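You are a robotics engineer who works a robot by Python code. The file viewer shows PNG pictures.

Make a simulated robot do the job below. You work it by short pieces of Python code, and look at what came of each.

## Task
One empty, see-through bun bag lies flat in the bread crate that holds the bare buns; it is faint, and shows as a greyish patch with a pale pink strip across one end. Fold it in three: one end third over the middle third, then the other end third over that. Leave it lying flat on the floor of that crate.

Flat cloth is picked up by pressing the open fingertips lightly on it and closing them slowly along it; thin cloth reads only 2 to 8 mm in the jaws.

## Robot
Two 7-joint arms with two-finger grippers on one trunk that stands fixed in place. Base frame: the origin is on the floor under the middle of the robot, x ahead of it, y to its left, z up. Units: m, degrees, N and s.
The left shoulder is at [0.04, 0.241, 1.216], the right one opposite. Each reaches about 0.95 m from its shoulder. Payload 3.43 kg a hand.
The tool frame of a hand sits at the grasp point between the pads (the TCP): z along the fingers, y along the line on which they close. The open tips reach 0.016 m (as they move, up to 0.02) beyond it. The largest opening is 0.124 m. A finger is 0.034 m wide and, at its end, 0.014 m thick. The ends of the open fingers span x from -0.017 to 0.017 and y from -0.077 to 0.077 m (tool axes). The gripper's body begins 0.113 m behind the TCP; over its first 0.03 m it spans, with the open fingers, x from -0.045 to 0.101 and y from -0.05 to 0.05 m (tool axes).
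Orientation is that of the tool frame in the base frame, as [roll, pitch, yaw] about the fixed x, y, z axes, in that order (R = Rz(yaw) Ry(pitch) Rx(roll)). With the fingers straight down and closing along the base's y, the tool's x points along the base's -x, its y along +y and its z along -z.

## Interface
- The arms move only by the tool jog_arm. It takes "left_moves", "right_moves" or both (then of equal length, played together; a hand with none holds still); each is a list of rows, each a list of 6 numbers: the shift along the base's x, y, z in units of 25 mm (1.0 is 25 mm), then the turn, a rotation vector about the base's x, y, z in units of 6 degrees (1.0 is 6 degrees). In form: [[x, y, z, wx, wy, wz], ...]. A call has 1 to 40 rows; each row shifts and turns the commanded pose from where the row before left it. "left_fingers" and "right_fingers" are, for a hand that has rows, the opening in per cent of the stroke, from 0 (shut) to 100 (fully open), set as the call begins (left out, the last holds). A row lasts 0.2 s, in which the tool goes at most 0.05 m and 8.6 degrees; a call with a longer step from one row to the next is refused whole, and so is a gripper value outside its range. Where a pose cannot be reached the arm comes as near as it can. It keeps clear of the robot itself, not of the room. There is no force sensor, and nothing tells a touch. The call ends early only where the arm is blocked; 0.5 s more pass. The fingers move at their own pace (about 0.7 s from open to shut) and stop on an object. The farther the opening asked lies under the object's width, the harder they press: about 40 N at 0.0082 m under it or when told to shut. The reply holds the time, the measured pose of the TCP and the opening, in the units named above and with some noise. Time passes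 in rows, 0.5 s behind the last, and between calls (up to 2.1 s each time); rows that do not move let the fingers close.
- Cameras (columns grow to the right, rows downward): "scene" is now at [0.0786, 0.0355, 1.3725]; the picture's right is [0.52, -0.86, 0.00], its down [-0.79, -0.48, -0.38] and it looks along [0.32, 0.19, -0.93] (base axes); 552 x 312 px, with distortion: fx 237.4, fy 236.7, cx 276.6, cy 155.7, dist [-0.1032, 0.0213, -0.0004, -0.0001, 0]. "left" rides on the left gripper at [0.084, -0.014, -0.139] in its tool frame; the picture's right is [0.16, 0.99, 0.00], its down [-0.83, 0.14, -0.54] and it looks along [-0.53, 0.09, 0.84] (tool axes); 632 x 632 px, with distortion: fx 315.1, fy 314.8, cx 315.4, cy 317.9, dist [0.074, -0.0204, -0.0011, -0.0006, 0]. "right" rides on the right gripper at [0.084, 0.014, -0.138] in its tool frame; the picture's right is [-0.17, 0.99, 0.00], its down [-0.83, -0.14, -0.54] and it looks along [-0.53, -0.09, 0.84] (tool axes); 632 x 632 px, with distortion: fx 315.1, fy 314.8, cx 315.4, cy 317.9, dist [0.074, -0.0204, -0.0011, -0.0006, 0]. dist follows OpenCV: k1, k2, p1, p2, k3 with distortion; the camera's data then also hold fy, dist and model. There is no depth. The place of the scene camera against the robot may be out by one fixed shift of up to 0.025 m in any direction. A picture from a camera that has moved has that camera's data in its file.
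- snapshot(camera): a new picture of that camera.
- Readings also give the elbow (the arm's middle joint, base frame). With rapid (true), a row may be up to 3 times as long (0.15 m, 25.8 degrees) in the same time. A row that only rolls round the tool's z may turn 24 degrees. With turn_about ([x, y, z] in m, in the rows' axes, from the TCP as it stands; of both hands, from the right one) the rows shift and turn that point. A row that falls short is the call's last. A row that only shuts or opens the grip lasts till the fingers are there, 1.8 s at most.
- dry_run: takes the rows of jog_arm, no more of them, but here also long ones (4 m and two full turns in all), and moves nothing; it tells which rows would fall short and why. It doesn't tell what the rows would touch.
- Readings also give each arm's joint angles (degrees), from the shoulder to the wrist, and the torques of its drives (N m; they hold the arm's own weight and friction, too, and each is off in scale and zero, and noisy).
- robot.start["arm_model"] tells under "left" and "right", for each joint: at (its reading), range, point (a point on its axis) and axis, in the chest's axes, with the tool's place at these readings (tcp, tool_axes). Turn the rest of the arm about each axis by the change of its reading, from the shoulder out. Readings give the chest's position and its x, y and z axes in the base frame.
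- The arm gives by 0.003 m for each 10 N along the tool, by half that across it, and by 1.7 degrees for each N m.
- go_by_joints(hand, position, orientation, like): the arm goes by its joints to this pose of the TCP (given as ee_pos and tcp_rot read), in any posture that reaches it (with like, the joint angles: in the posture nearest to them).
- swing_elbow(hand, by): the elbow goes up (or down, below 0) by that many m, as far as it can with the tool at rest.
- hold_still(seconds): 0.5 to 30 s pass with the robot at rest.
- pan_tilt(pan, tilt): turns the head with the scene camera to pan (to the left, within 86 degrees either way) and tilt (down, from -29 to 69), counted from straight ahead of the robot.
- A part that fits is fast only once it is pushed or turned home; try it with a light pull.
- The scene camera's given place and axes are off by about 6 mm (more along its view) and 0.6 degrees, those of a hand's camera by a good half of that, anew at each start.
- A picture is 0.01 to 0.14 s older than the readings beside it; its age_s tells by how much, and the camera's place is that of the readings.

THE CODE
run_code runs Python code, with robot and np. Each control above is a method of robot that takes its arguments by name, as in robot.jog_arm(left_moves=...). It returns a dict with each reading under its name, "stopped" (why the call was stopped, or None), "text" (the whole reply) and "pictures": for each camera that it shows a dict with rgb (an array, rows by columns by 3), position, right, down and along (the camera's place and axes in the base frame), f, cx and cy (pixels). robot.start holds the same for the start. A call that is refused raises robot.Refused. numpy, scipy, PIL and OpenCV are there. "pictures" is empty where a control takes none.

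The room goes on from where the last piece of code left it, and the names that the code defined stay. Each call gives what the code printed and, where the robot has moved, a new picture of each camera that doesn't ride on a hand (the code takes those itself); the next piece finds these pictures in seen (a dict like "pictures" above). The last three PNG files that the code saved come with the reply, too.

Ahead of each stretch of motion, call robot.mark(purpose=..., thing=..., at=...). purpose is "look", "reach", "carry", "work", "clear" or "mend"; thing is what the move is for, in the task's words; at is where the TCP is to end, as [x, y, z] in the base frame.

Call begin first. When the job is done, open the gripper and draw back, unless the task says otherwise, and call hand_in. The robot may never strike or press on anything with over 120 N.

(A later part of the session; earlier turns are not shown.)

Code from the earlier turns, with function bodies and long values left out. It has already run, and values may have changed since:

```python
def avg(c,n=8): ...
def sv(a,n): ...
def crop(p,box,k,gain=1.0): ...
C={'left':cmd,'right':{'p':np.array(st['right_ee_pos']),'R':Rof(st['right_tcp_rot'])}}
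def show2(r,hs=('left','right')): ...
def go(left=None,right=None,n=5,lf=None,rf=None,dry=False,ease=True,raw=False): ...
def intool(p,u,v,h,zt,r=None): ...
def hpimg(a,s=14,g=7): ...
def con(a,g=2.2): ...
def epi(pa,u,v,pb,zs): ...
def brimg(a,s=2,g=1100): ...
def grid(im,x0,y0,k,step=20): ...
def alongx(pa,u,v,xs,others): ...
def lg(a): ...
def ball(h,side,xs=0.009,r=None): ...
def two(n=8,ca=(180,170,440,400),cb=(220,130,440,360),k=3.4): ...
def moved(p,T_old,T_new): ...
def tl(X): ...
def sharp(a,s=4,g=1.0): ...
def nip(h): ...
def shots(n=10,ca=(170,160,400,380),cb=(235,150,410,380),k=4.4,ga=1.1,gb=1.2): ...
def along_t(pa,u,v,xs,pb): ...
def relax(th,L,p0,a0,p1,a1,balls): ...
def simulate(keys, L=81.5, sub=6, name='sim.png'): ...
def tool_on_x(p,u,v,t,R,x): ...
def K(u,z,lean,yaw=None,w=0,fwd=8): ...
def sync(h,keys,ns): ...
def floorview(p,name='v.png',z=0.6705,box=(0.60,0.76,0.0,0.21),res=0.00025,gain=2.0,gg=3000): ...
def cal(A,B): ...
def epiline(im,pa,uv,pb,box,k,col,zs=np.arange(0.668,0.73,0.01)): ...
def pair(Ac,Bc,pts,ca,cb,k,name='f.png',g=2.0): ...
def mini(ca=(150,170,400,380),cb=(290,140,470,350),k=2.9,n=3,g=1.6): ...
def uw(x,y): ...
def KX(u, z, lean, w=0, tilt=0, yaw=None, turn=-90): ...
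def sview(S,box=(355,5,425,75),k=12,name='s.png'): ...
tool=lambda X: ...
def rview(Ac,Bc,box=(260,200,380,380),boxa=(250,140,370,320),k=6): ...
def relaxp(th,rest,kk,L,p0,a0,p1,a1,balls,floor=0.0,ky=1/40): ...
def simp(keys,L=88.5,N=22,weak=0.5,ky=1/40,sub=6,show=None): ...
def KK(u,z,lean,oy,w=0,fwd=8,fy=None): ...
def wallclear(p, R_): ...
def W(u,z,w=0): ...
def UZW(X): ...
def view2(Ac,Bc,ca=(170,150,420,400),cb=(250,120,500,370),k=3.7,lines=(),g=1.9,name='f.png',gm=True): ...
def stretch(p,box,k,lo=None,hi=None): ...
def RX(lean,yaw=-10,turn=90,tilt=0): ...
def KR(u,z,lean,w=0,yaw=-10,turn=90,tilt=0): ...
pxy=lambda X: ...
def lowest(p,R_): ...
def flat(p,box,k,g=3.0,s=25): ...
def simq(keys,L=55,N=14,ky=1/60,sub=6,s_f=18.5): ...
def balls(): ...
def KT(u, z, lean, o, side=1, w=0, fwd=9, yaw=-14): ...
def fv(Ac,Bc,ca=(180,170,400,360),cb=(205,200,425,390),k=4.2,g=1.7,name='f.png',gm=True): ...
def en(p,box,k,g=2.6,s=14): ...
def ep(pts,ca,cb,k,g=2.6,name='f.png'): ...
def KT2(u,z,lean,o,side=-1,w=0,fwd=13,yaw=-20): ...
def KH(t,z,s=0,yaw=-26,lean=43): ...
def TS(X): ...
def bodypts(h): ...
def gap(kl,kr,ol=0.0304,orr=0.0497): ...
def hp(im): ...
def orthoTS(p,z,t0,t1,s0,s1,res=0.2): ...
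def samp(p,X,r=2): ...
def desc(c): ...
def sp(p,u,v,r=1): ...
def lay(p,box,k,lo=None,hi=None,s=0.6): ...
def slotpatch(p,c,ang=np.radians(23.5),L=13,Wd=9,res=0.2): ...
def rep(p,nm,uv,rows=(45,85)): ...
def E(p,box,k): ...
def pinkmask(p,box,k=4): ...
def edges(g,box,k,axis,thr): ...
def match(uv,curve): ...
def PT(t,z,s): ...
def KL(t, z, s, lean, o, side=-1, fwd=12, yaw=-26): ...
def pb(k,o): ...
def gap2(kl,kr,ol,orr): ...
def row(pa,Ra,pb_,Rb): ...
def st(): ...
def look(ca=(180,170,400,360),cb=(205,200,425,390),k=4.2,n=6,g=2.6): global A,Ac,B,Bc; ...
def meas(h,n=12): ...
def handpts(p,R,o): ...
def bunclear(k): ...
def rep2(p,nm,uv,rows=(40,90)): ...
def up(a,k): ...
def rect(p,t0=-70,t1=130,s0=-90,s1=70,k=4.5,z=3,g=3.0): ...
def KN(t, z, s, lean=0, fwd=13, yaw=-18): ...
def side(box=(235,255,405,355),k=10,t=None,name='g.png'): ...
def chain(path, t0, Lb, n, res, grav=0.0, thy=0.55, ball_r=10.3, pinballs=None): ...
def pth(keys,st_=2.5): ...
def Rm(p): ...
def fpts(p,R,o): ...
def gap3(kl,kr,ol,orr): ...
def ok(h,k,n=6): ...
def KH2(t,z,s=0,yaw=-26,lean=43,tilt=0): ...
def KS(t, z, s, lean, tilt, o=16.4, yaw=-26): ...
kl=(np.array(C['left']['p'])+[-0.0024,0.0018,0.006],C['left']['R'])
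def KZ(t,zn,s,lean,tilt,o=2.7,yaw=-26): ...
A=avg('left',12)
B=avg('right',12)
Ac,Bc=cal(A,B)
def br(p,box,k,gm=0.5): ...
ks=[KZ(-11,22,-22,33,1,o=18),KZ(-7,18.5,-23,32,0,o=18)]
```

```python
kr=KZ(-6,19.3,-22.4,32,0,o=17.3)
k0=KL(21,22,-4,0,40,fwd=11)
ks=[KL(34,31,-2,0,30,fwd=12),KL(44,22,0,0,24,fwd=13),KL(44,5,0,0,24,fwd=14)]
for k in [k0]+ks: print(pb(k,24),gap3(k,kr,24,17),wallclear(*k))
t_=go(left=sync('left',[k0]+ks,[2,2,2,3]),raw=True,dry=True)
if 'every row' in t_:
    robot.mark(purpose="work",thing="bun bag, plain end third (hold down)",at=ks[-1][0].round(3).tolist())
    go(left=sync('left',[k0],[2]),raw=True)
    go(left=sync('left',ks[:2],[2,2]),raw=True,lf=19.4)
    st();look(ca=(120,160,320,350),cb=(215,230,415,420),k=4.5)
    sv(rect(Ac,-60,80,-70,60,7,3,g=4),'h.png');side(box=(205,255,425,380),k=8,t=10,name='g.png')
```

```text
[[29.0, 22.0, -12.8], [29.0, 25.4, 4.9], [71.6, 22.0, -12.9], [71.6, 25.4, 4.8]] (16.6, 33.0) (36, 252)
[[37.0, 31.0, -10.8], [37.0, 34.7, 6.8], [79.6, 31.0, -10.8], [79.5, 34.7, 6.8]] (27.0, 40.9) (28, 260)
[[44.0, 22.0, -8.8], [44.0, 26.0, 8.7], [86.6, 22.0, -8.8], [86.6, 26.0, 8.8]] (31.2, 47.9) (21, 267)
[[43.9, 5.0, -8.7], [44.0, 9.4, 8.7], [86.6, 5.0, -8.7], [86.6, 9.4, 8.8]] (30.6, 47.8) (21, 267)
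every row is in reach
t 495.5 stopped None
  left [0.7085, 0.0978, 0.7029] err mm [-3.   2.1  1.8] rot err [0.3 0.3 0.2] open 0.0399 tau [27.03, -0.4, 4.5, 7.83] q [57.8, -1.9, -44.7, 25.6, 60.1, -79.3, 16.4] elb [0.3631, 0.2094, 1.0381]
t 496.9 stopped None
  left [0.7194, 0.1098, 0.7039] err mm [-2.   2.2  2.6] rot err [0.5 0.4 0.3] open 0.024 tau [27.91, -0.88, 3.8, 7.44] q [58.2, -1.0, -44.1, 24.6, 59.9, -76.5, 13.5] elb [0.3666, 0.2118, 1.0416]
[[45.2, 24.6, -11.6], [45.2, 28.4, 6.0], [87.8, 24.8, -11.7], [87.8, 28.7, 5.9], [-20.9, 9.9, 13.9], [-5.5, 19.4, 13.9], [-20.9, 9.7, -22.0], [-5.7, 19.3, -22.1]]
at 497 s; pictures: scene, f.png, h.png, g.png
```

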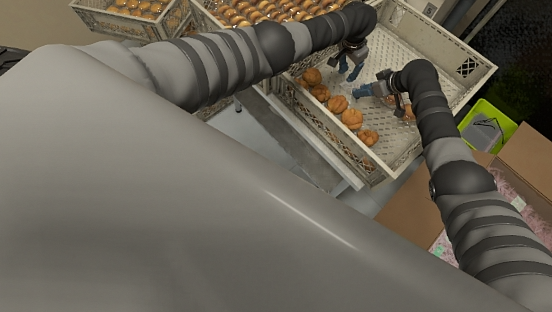

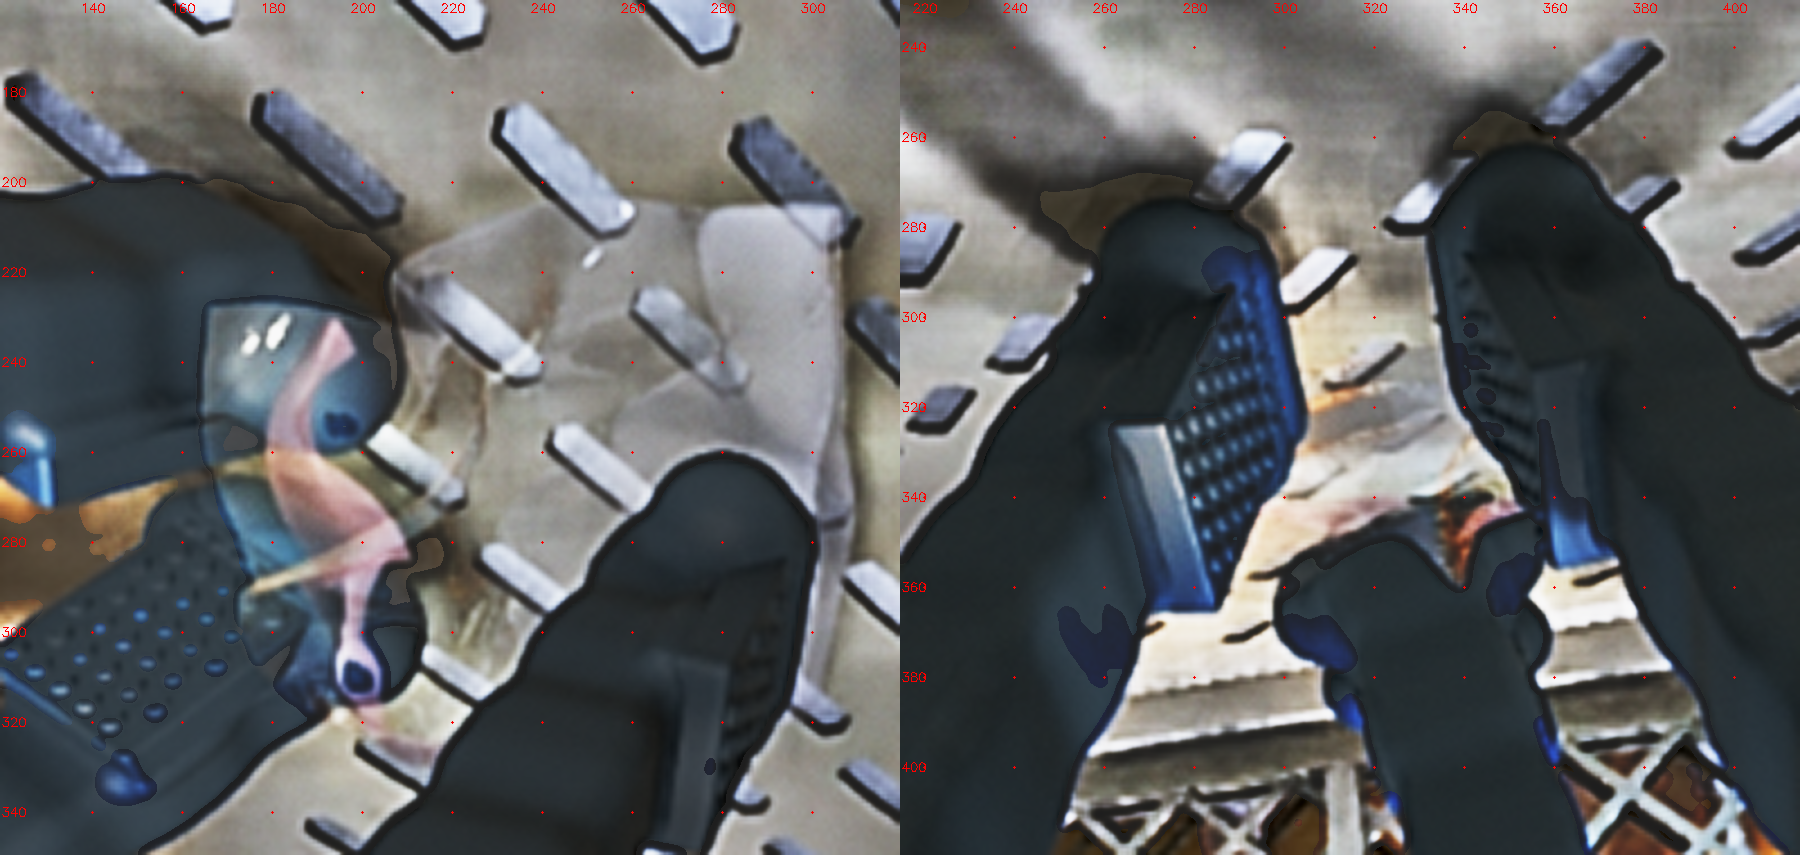

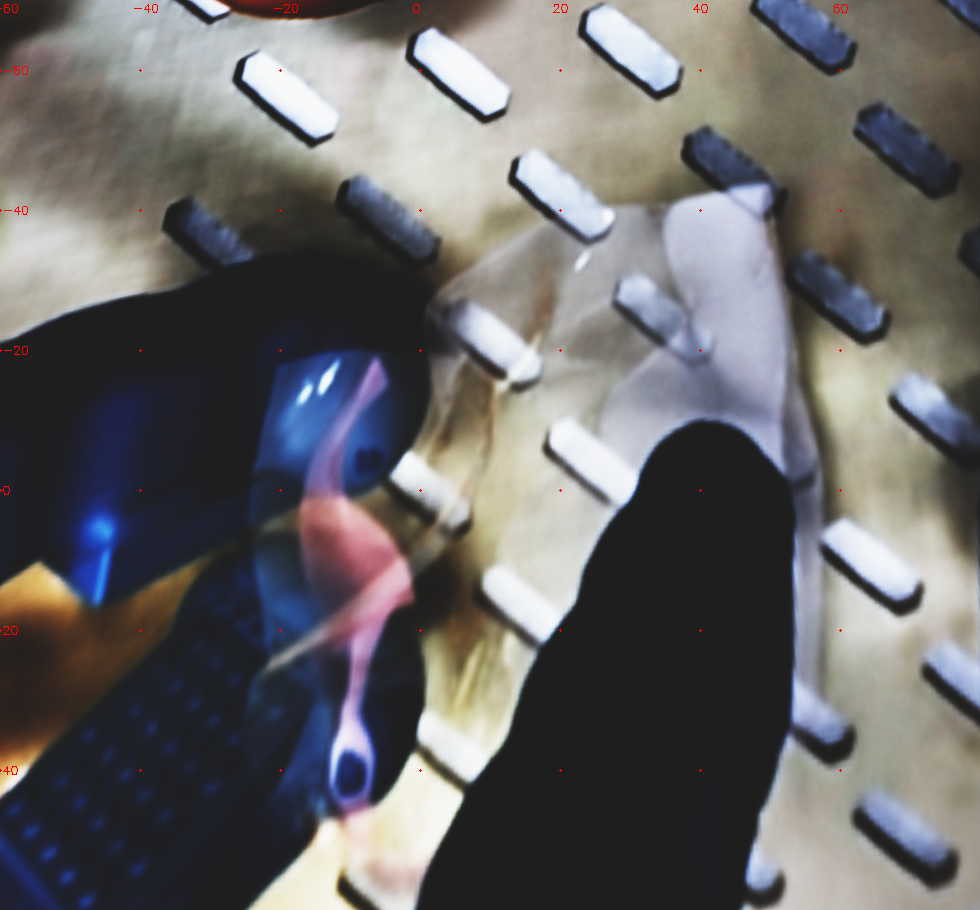

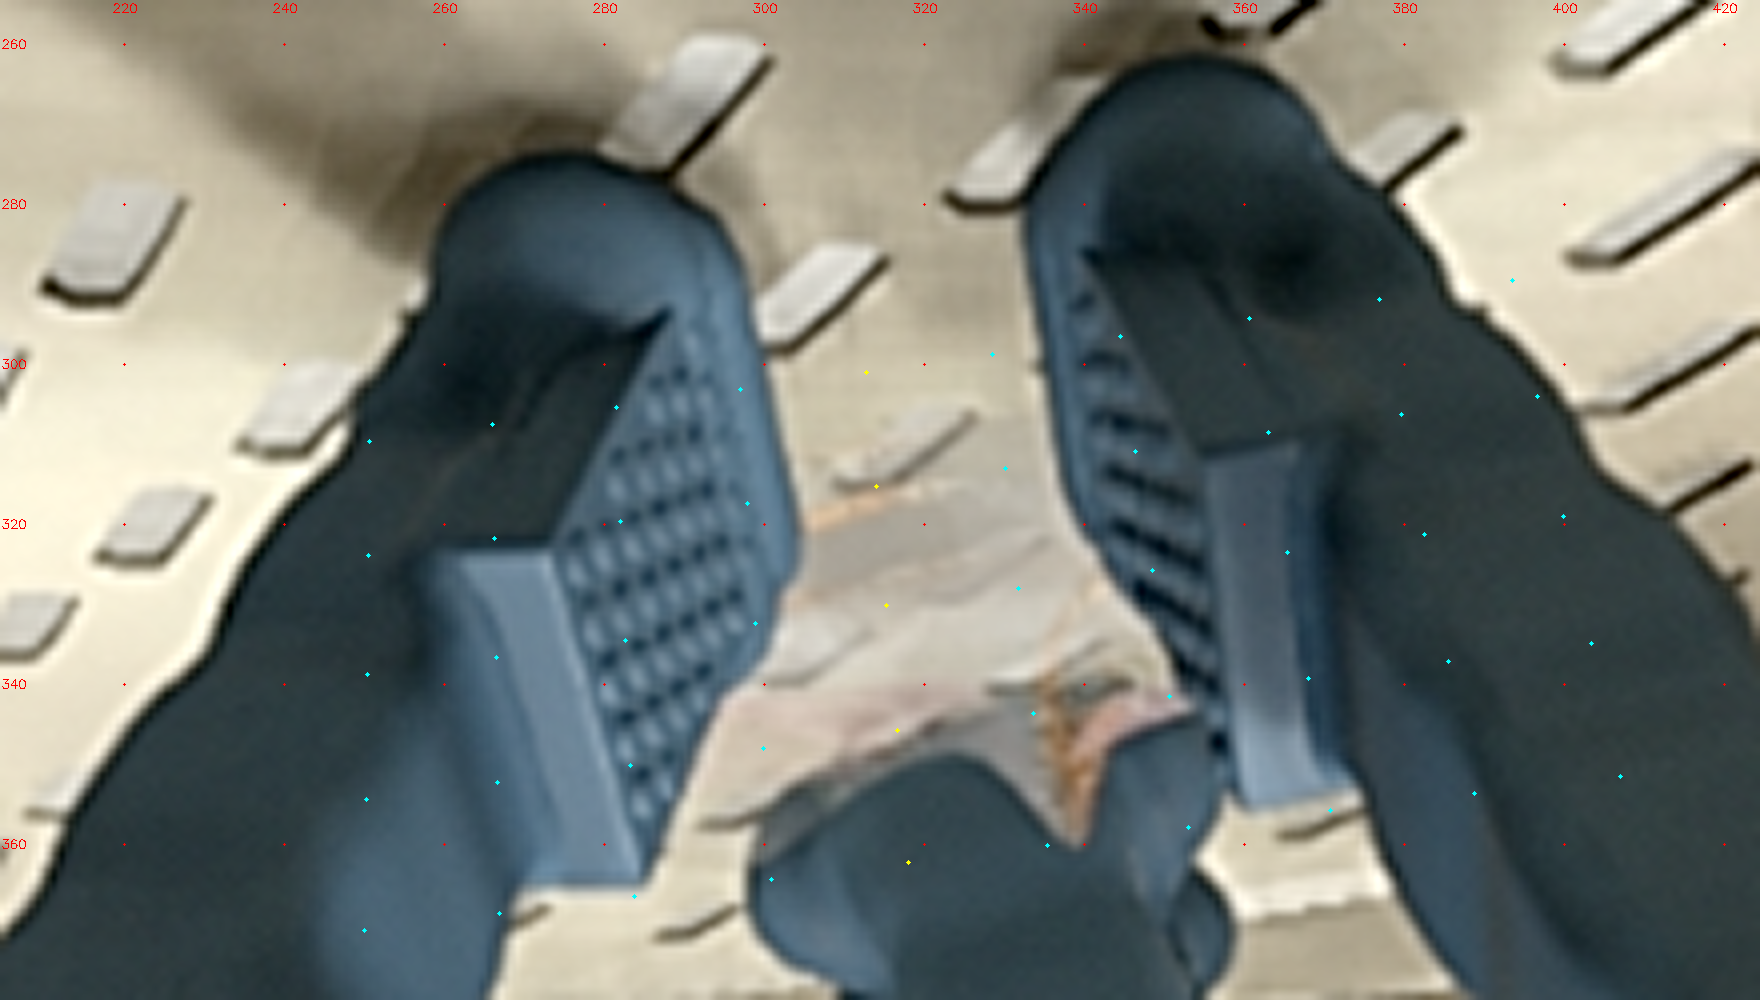

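```python
go(left=sync('left',[KL(46,4.5,0,0,24,fwd=14)],[4]),raw=True);st()
kl=(np.array(C['left']['p'])+[-0.0025,0.002,0.006],C['left']['R'])
ks=[KZ(-6,28,-23,34,0,o=17.3),KZ(1,35,-23,36,0,o=17.3)]
for k in ks+[KZ(12,35,-23,34,0,o=17.3),KZ(19,28,-23,32,0,o=17.3),KZ(22,19,-23,30,0,o=17.3)]: print(pb(k,17.3),gap3(kl,k,24,17.3),ok('right',k))
robot.mark(purpose="work",thing="bun bag, pink end third",at=ks[-1][0].round(3).tolist())
go(right=sync('right',ks,[2,2]),raw=True)
st();look(ca=(130,170,330,360),cb=(215,210,415,400),k=4.5)
sv(rect(Ac,-60,80,-70,60,7,3,g=4),'h.png');side(box=(205,235,425,380),k=8,t=15,name='g.png')
```

```text
t 498.0 stopped None
  left [0.7211, 0.111, 0.6909] err mm [-1.   1.6  7. ] rot err [-0.1  0.5  0.1] open 0.024 tau [23.37, -0.37, 3.23, 5.24] q [59.0, -2.5, -43.9, 18.5, 59.5, -70.6, 8.4] elb [0.3628, 0.2052, 1.0462]
[[46.9, 11.6, -10.4], [46.9, 15.9, 7.1], [89.5, 11.4, -10.4], [89.5, 15.7, 7.0], [-20.9, 10.1, 13.8], [-5.7, 19.6, 13.8], [-21.0, 9.9, -22.1], [-5.7, 19.5, -22.2]]
[[-20.9, 17.9, 12.9], [-5.9, 28.0, 12.9], [-20.9, 17.9, -22.9], [-6.0, 28.0, -22.9]] (33.4, 55.0) True
[[-13.5, 24.4, 12.9], [1.0, 35.0, 12.9], [-13.6, 24.4, -23.0], [1.0, 35.0, -23.0]] (26.4, 52.1) True
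[[-2.9, 24.9, 12.9], [12.0, 35.0, 12.9], [-2.9, 24.9, -23.0], [12.0, 35.0, -23.0]] (15.4, 36.9) True
[[3.8, 18.5, 12.9], [19.0, 28.0, 12.9], [3.7, 18.5, -23.0], [19.0, 28.0, -23.0]] (8.5, 25.9) True
[[6.4, 10.0, 12.9], [22.0, 19.0, 12.9], [6.4, 10.0, -23.0], [22.0, 19.0, -23.0]] (5.6, 18.4) True
t 499.3 stopped None
  right [0.685, 0.0405, 0.705] err mm [ 0.   0.7 -0.5] rot err [-0.   0.2  0.2] open 0.0173 tau [23.35, -3.9, 3.3, 7.43] q [46.5, -1.5, -37.8, 40.2, 70.3, -64.8, -32.0] elb [0.3232, -0.2128, 0.9831]
[[46.9, 11.6, -10.4], [46.9, 15.8, 7.2], [89.5, 11.5, -10.5], [89.6, 15.7, 7.0], [-12.9, 23.9, 12.6], [1.6, 34.4, 12.5], [-13.0, 24.0, -23.3], [1.6, 34.5, -23.3]]
at 500 s; pictures: scene, f.png, h.png, g.png
```

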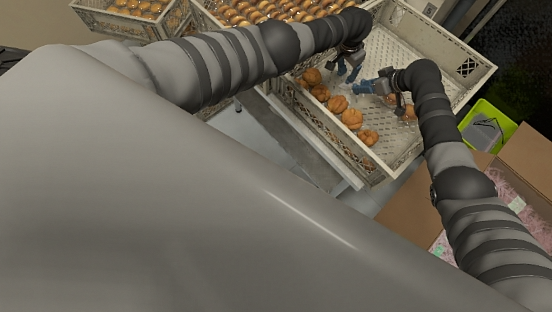

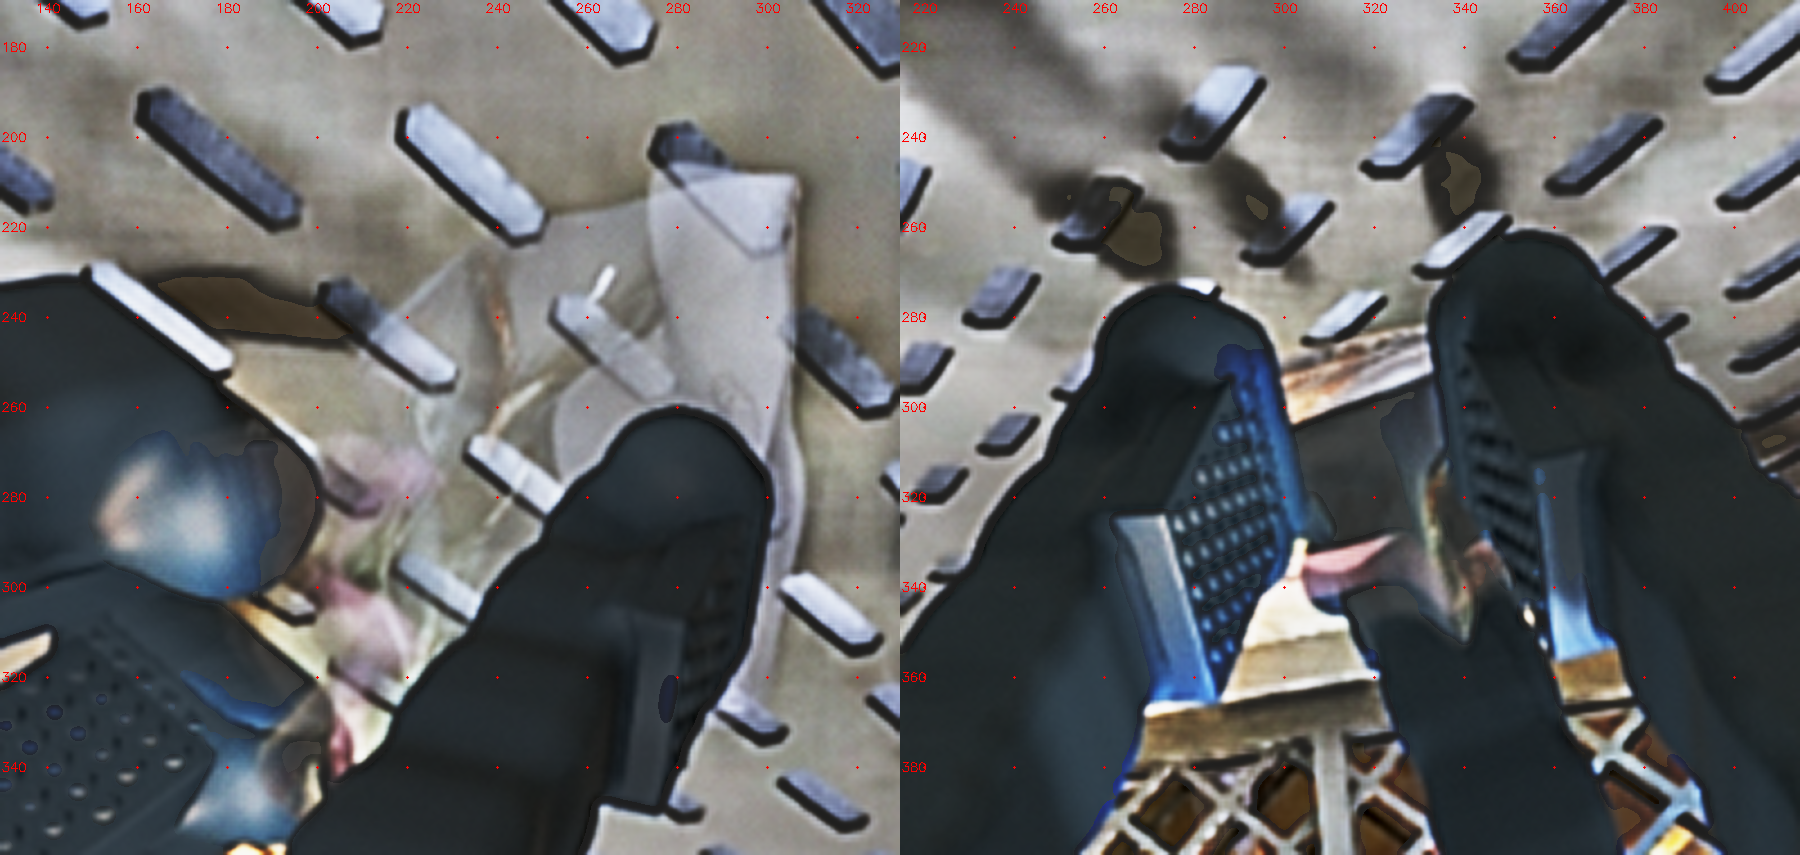

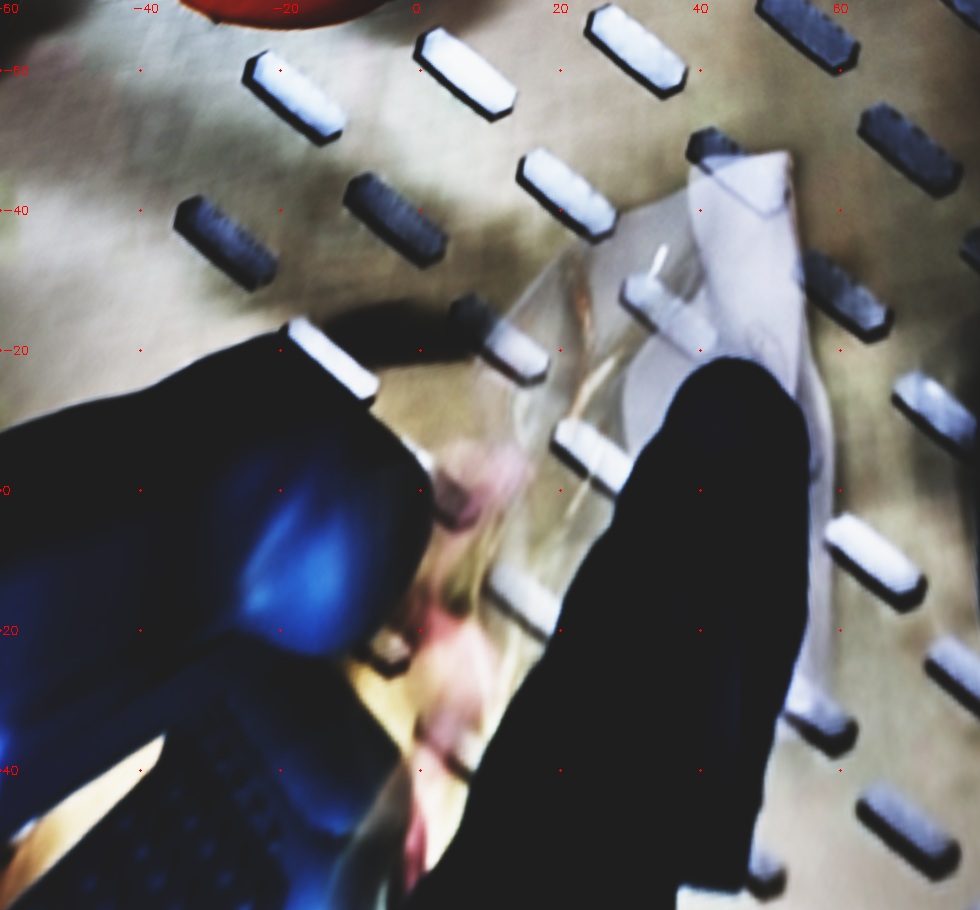

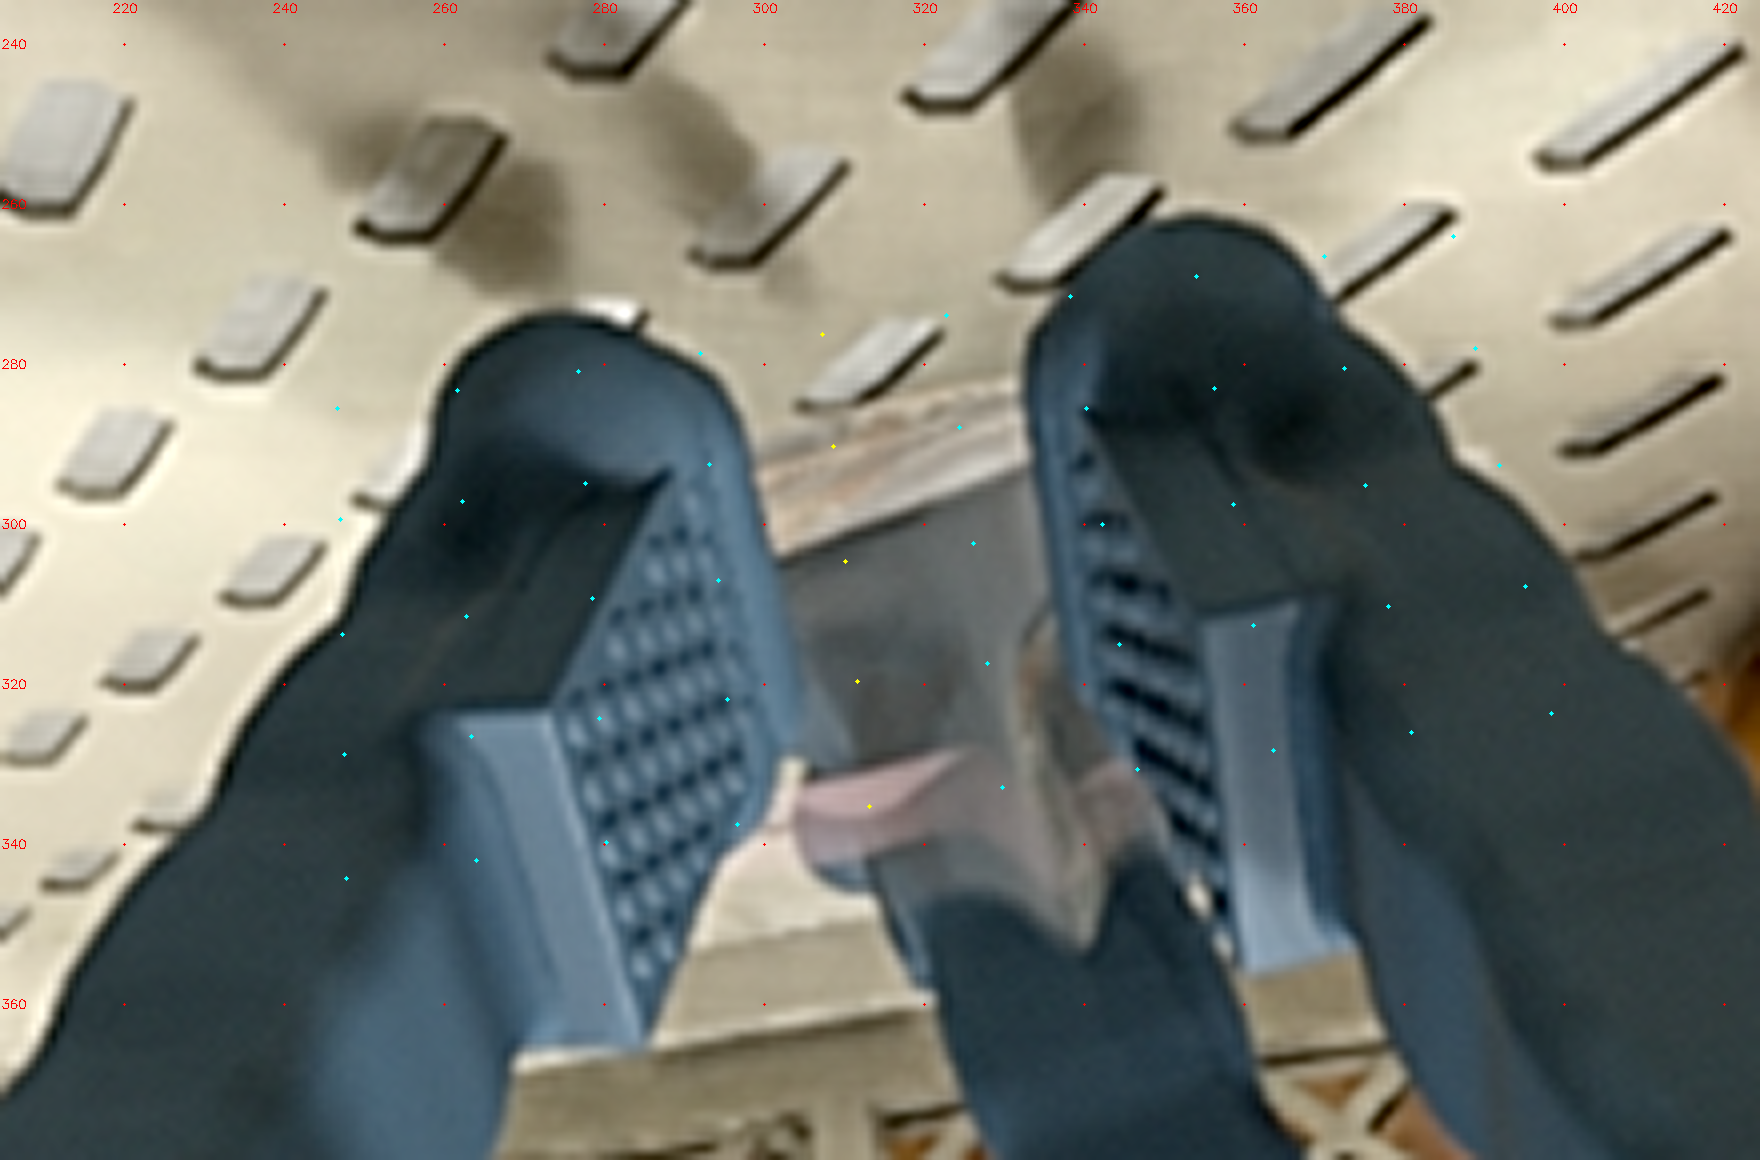

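```python
for lean in (43,50,55):
  for t,z in [(10,40),(14,40),(10,52),(14,52),(10,62),(14,62),(18,45),(20,35)]:
    k=KZ(t,z,-21,lean,0,o=12);print(lean,t,z,gap3(kl,k,24,12),bunclear(k),ok('right',k))
A=avg('left',12);B=avg('right',12);Ac,Bc=cal(A,B)
sv(br(Ac,(150,190,330,380),6),'f.png');print(TS(np.array(Ac['position'])),TS(np.array(Bc['position'])))
```

```text
43 10 40 (17.3, 57.6) [47, 41] True
43 14 40 (13.3, 53.6) [47, 43] True
43 10 52 (17.3, 50.0) [59, 49] True
43 14 52 (13.3, 47.1) [58, 50] True
43 10 62 (17.3, 43.3) [69, 56] True
43 14 62 (13.4, 40.3) [68, 57] True
43 18 45 (9.3, 49.0) [51, 47] True
43 20 35 (7.3, 47.6) [41, 42] True
50 10 40 (17.2, 65.4) [34, 32] True
50 14 40 (13.2, 62.8) [33, 33] True
50 10 52 (17.2, 56.3) [45, 37] True
50 14 52 (13.2, 53.7) [44, 38] True
50 10 62 (17.4, 47.2) [55, 42] True
50 14 62 (13.4, 45.9) [54, 43] True
50 18 45 (9.4, 56.5) [37, 36] True
50 20 35 (7.2, 61.1) [27, 33] True
55 10 40 (17.3, 69.3) [24, 28] True
55 14 40 (13.3, 67.6) [23, 28] True
55 10 52 (17.3, 58.4) [35, 31] True
55 14 52 (13.3, 57.2) [34, 32] True
55 10 62 (17.3, 49.2) [45, 35] True
55 14 62 (13.4, 47.8) [44, 36] True
55 18 45 (9.4, 61.4) [27, 31] True
55 20 35 (7.4, 68.2) [17, 28] True
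[  53.1  135.8 -117.2] [-161.   100.4  -19.9]
at 502 s; pictures: scene, f.png
```

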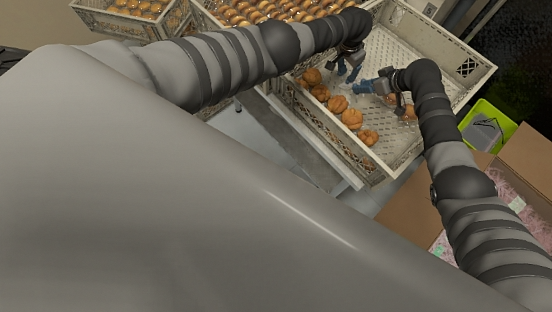

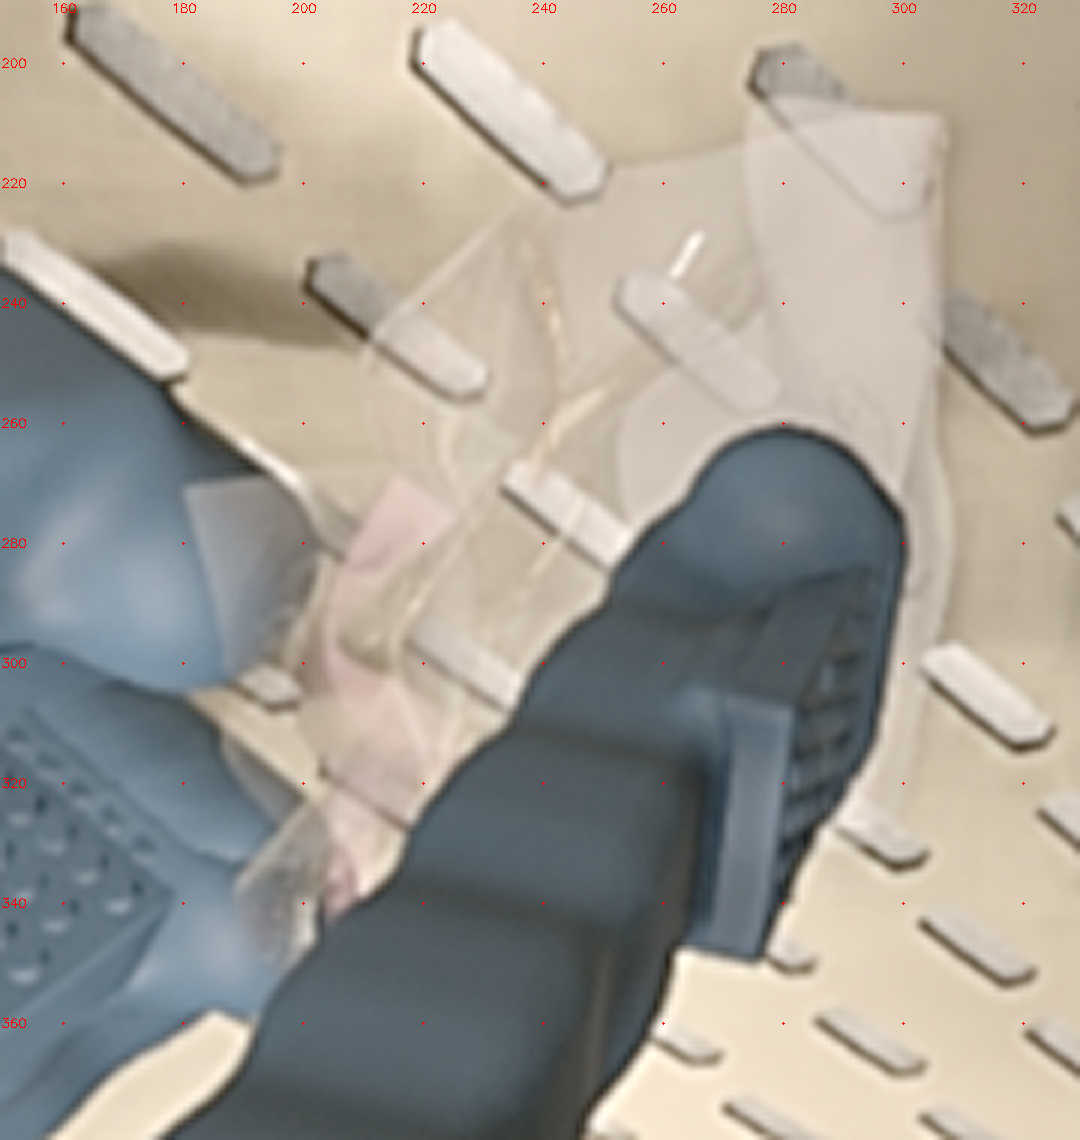

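```python
ks=[KZ(7,42,-22,43,0,o=17.3),KZ(11,52,-21,50,0,o=17.3)]
go(right=sync('right',ks,[2,3]),raw=True);st()
def lk(t=20,ba=(170,220,330,420),bb=(215,235,415,385)):
    global A,B,Ac,Bc
    A=avg('left',8);B=avg('right',8);Ac,Bc=cal(A,B)
    sv(br(Ac,ba,5),'f.png');side(box=bb,k=7,t=t,name='g.png')
lk(22)
```

```text
t 503.9 stopped None
  right [0.6901, 0.0476, 0.7202] err mm [-1.  -0.2  0.8] rot err [ 0.2 -0.1  0.1] open 0.0173 tau [21.82, -2.48, 2.81, 8.57] q [41.4, 0.2, -30.9, 43.4, 79.6, -57.6, -48.0] elb [0.3019, -0.2262, 0.9567]
[[46.9, 11.6, -10.3], [47.0, 15.8, 7.3], [89.5, 11.5, -10.4], [89.6, 15.7, 7.0], [-1.1, 39.0, 14.1], [10.3, 52.9, 14.1], [-1.3, 39.0, -21.8], [10.3, 52.8, -21.8]]
at 504 s; pictures: scene, f.png, g.png
```

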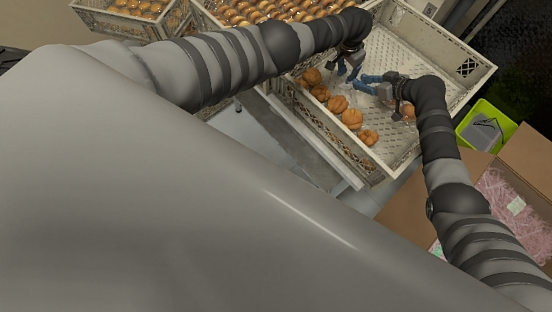

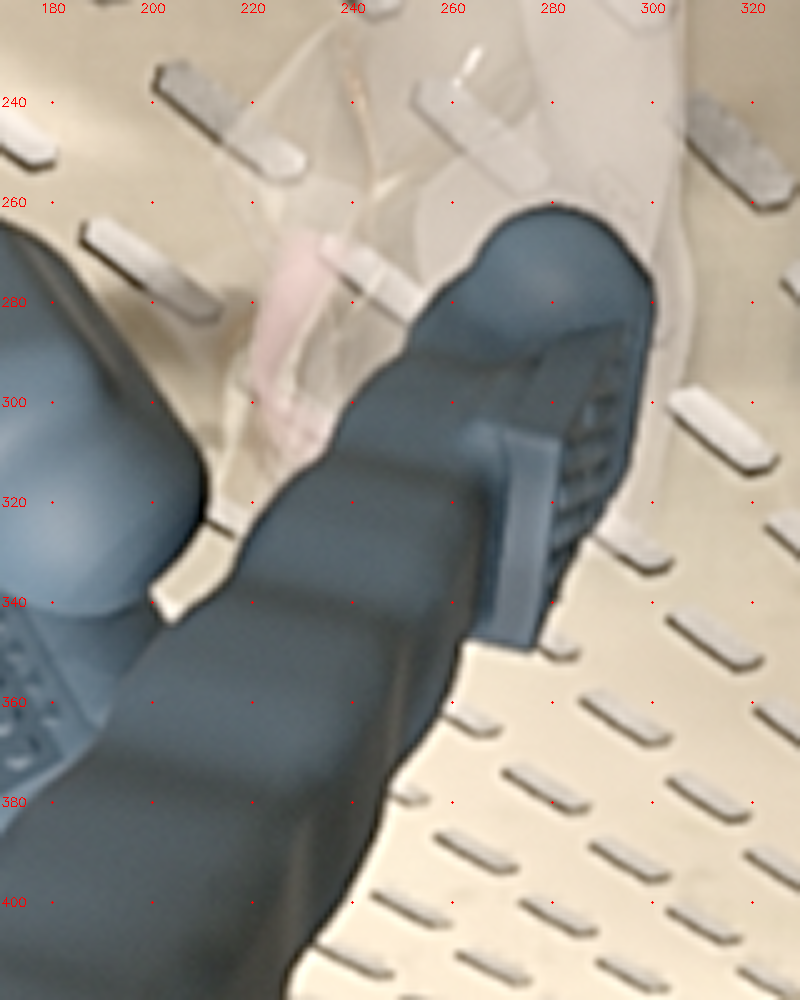

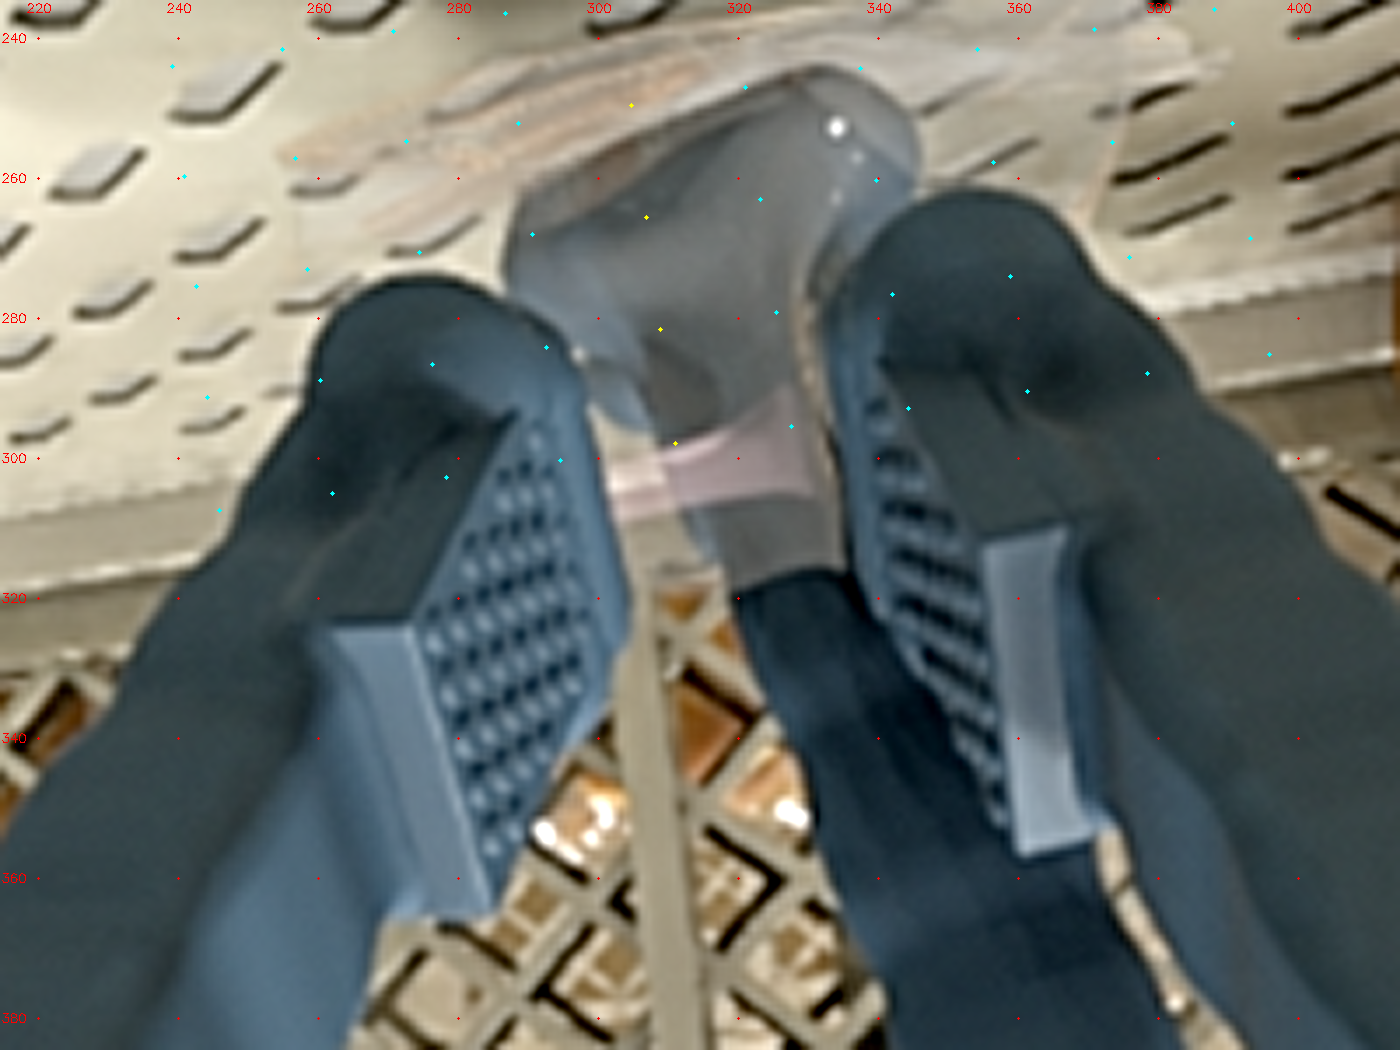

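```python
ks=[KZ(14,49,-21,46,0,o=17.3),KZ(16,42,-21,40,0,o=17.3)]
go(right=sync('right',ks,[2,3]),raw=True);st();lk(22)
```

```text
t 506.2 stopped None
  right [0.693, 0.0519, 0.7134] err mm [-0.3 -0.4  1.8] rot err [0.3 0.  0. ] open 0.0173 tau [23.11, -4.35, 2.54, 7.53] q [46.6, -2.4, -35.6, 38.1, 72.7, -61.5, -37.6] elb [0.325, -0.2067, 0.9816]
[[46.9, 11.6, -10.3], [47.0, 15.8, 7.3], [89.5, 11.5, -10.4], [89.6, 15.7, 7.0], [1.8, 32.2, 14.7], [15.5, 43.8, 14.8], [1.7, 32.3, -21.1], [15.5, 43.9, -21.1]]
at 506 s; pictures: scene, f.png, g.png
```

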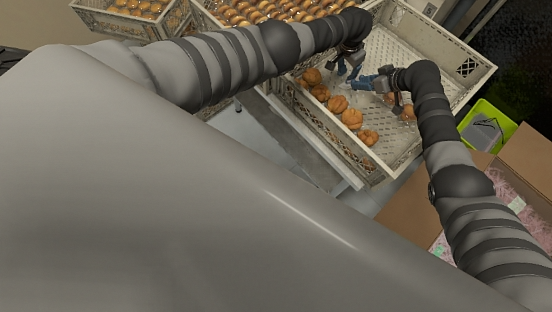

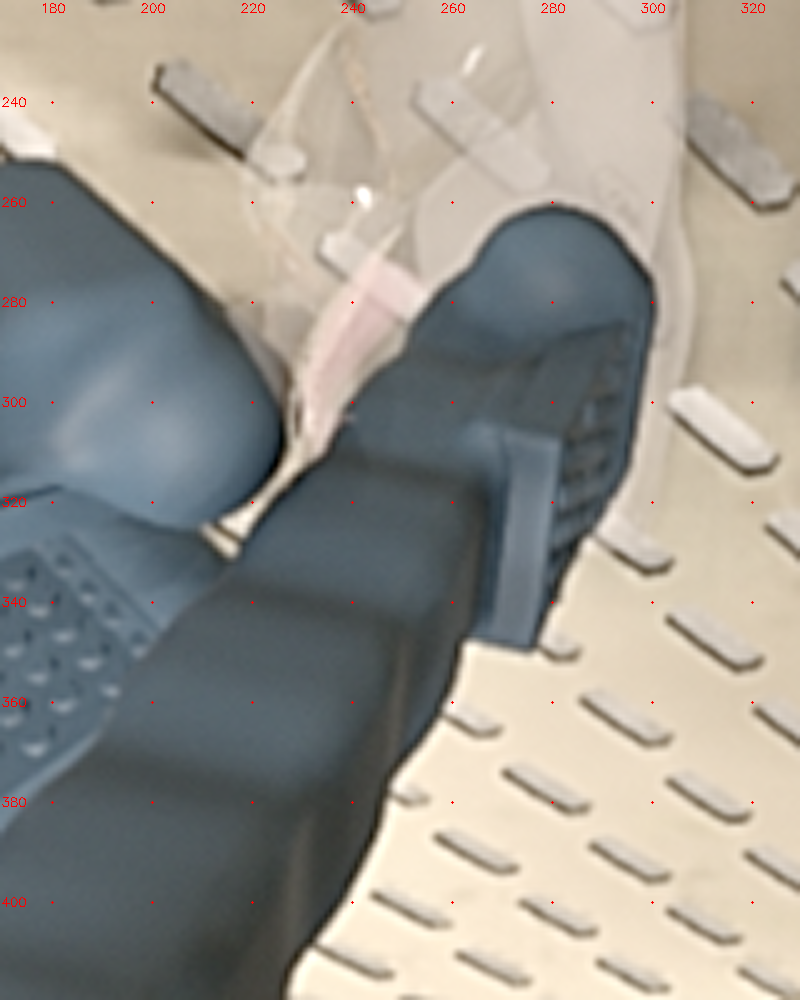

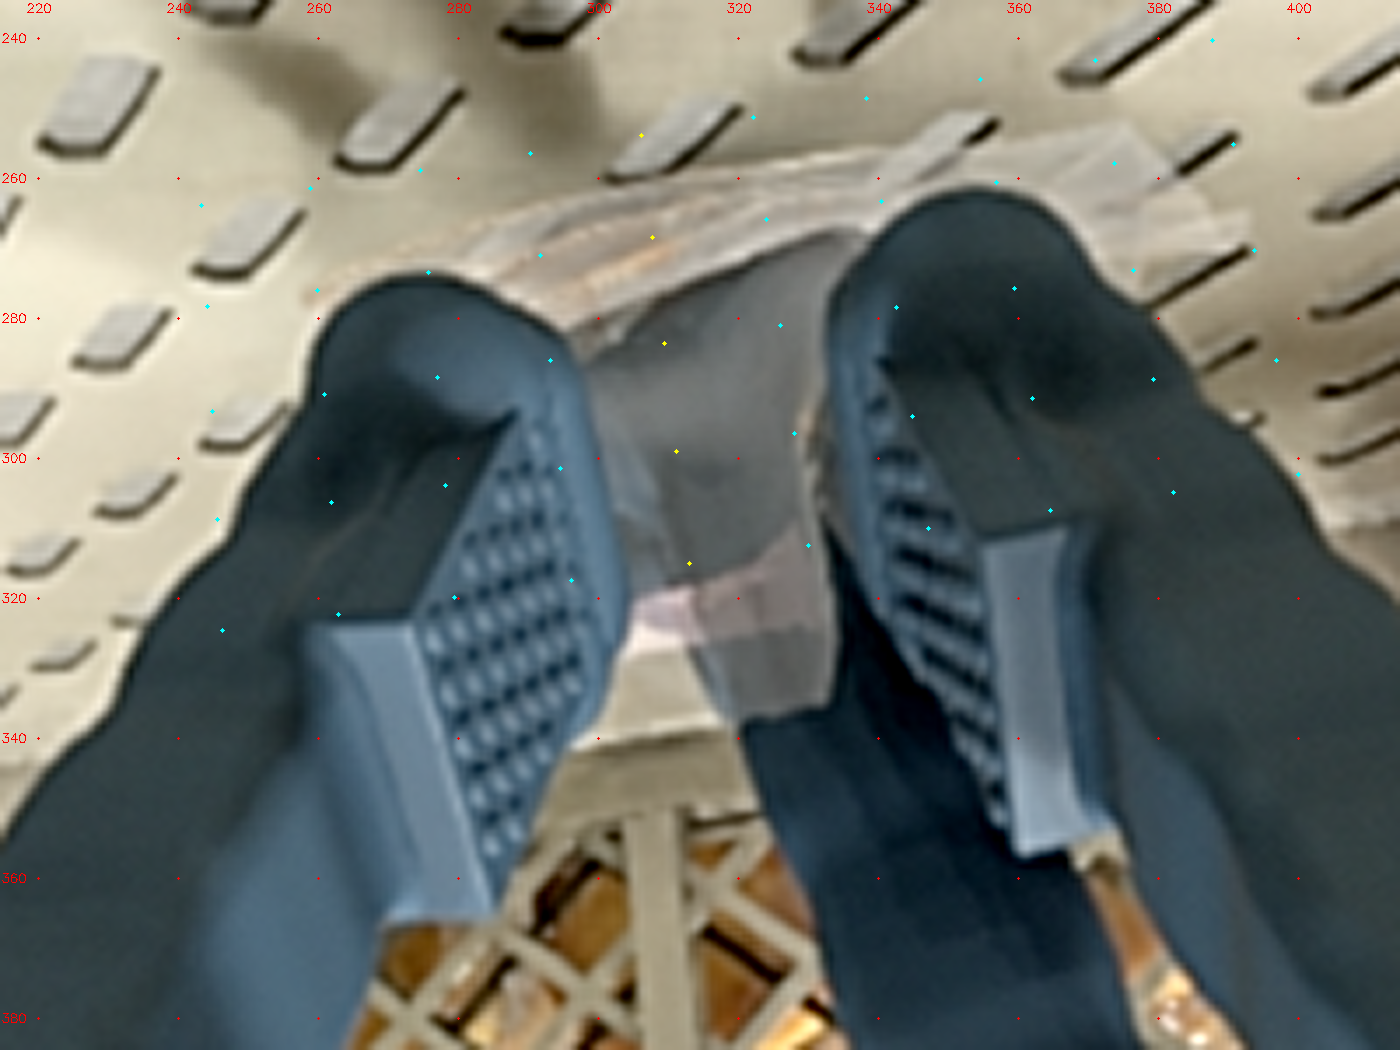

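```python
ks=[KZ(13,52,-20,46,2,o=17.3),KZ(12,57,-19,49,4,o=17.3)]
for k in ks: print(pb(k,17.3),gap3(kl,k,24,17.3))
go(right=sync('right',ks,[2,2]),raw=True);st();lk(22,bb=(215,215,415,365))
```

```text
[[-0.4, 39.9, 15.9], [12.1, 52.9, 15.9], [0.4, 39.1, -20.0], [13.0, 52.0, -20.0]] (14.2, 50.6)
[[-1.7, 45.1, 16.8], [10.1, 58.7, 16.9], [0.2, 43.4, -18.9], [12.0, 57.0, -19.0]] (15.2, 50.2)
t 507.5 stopped None
  right [0.6925, 0.0475, 0.7272] err mm [0.2 0.2 1.7] rot err [-0.1  0.1  0.2] open 0.0173 tau [21.33, -2.5, 3.65, 8.43] q [39.9, 2.6, -35.9, 50.4, 73.8, -53.9, -39.2] elb [0.2913, -0.2395, 0.9499]
[[46.9, 11.6, -10.3], [47.0, 15.8, 7.3], [89.5, 11.5, -10.4], [89.6, 15.7, 7.0], [-1.4, 46.8, 16.9], [10.4, 60.4, 16.8], [0.4, 45.2, -19.0], [12.2, 58.8, -19.0]]
at 507 s; pictures: scene, f.png, g.png
```

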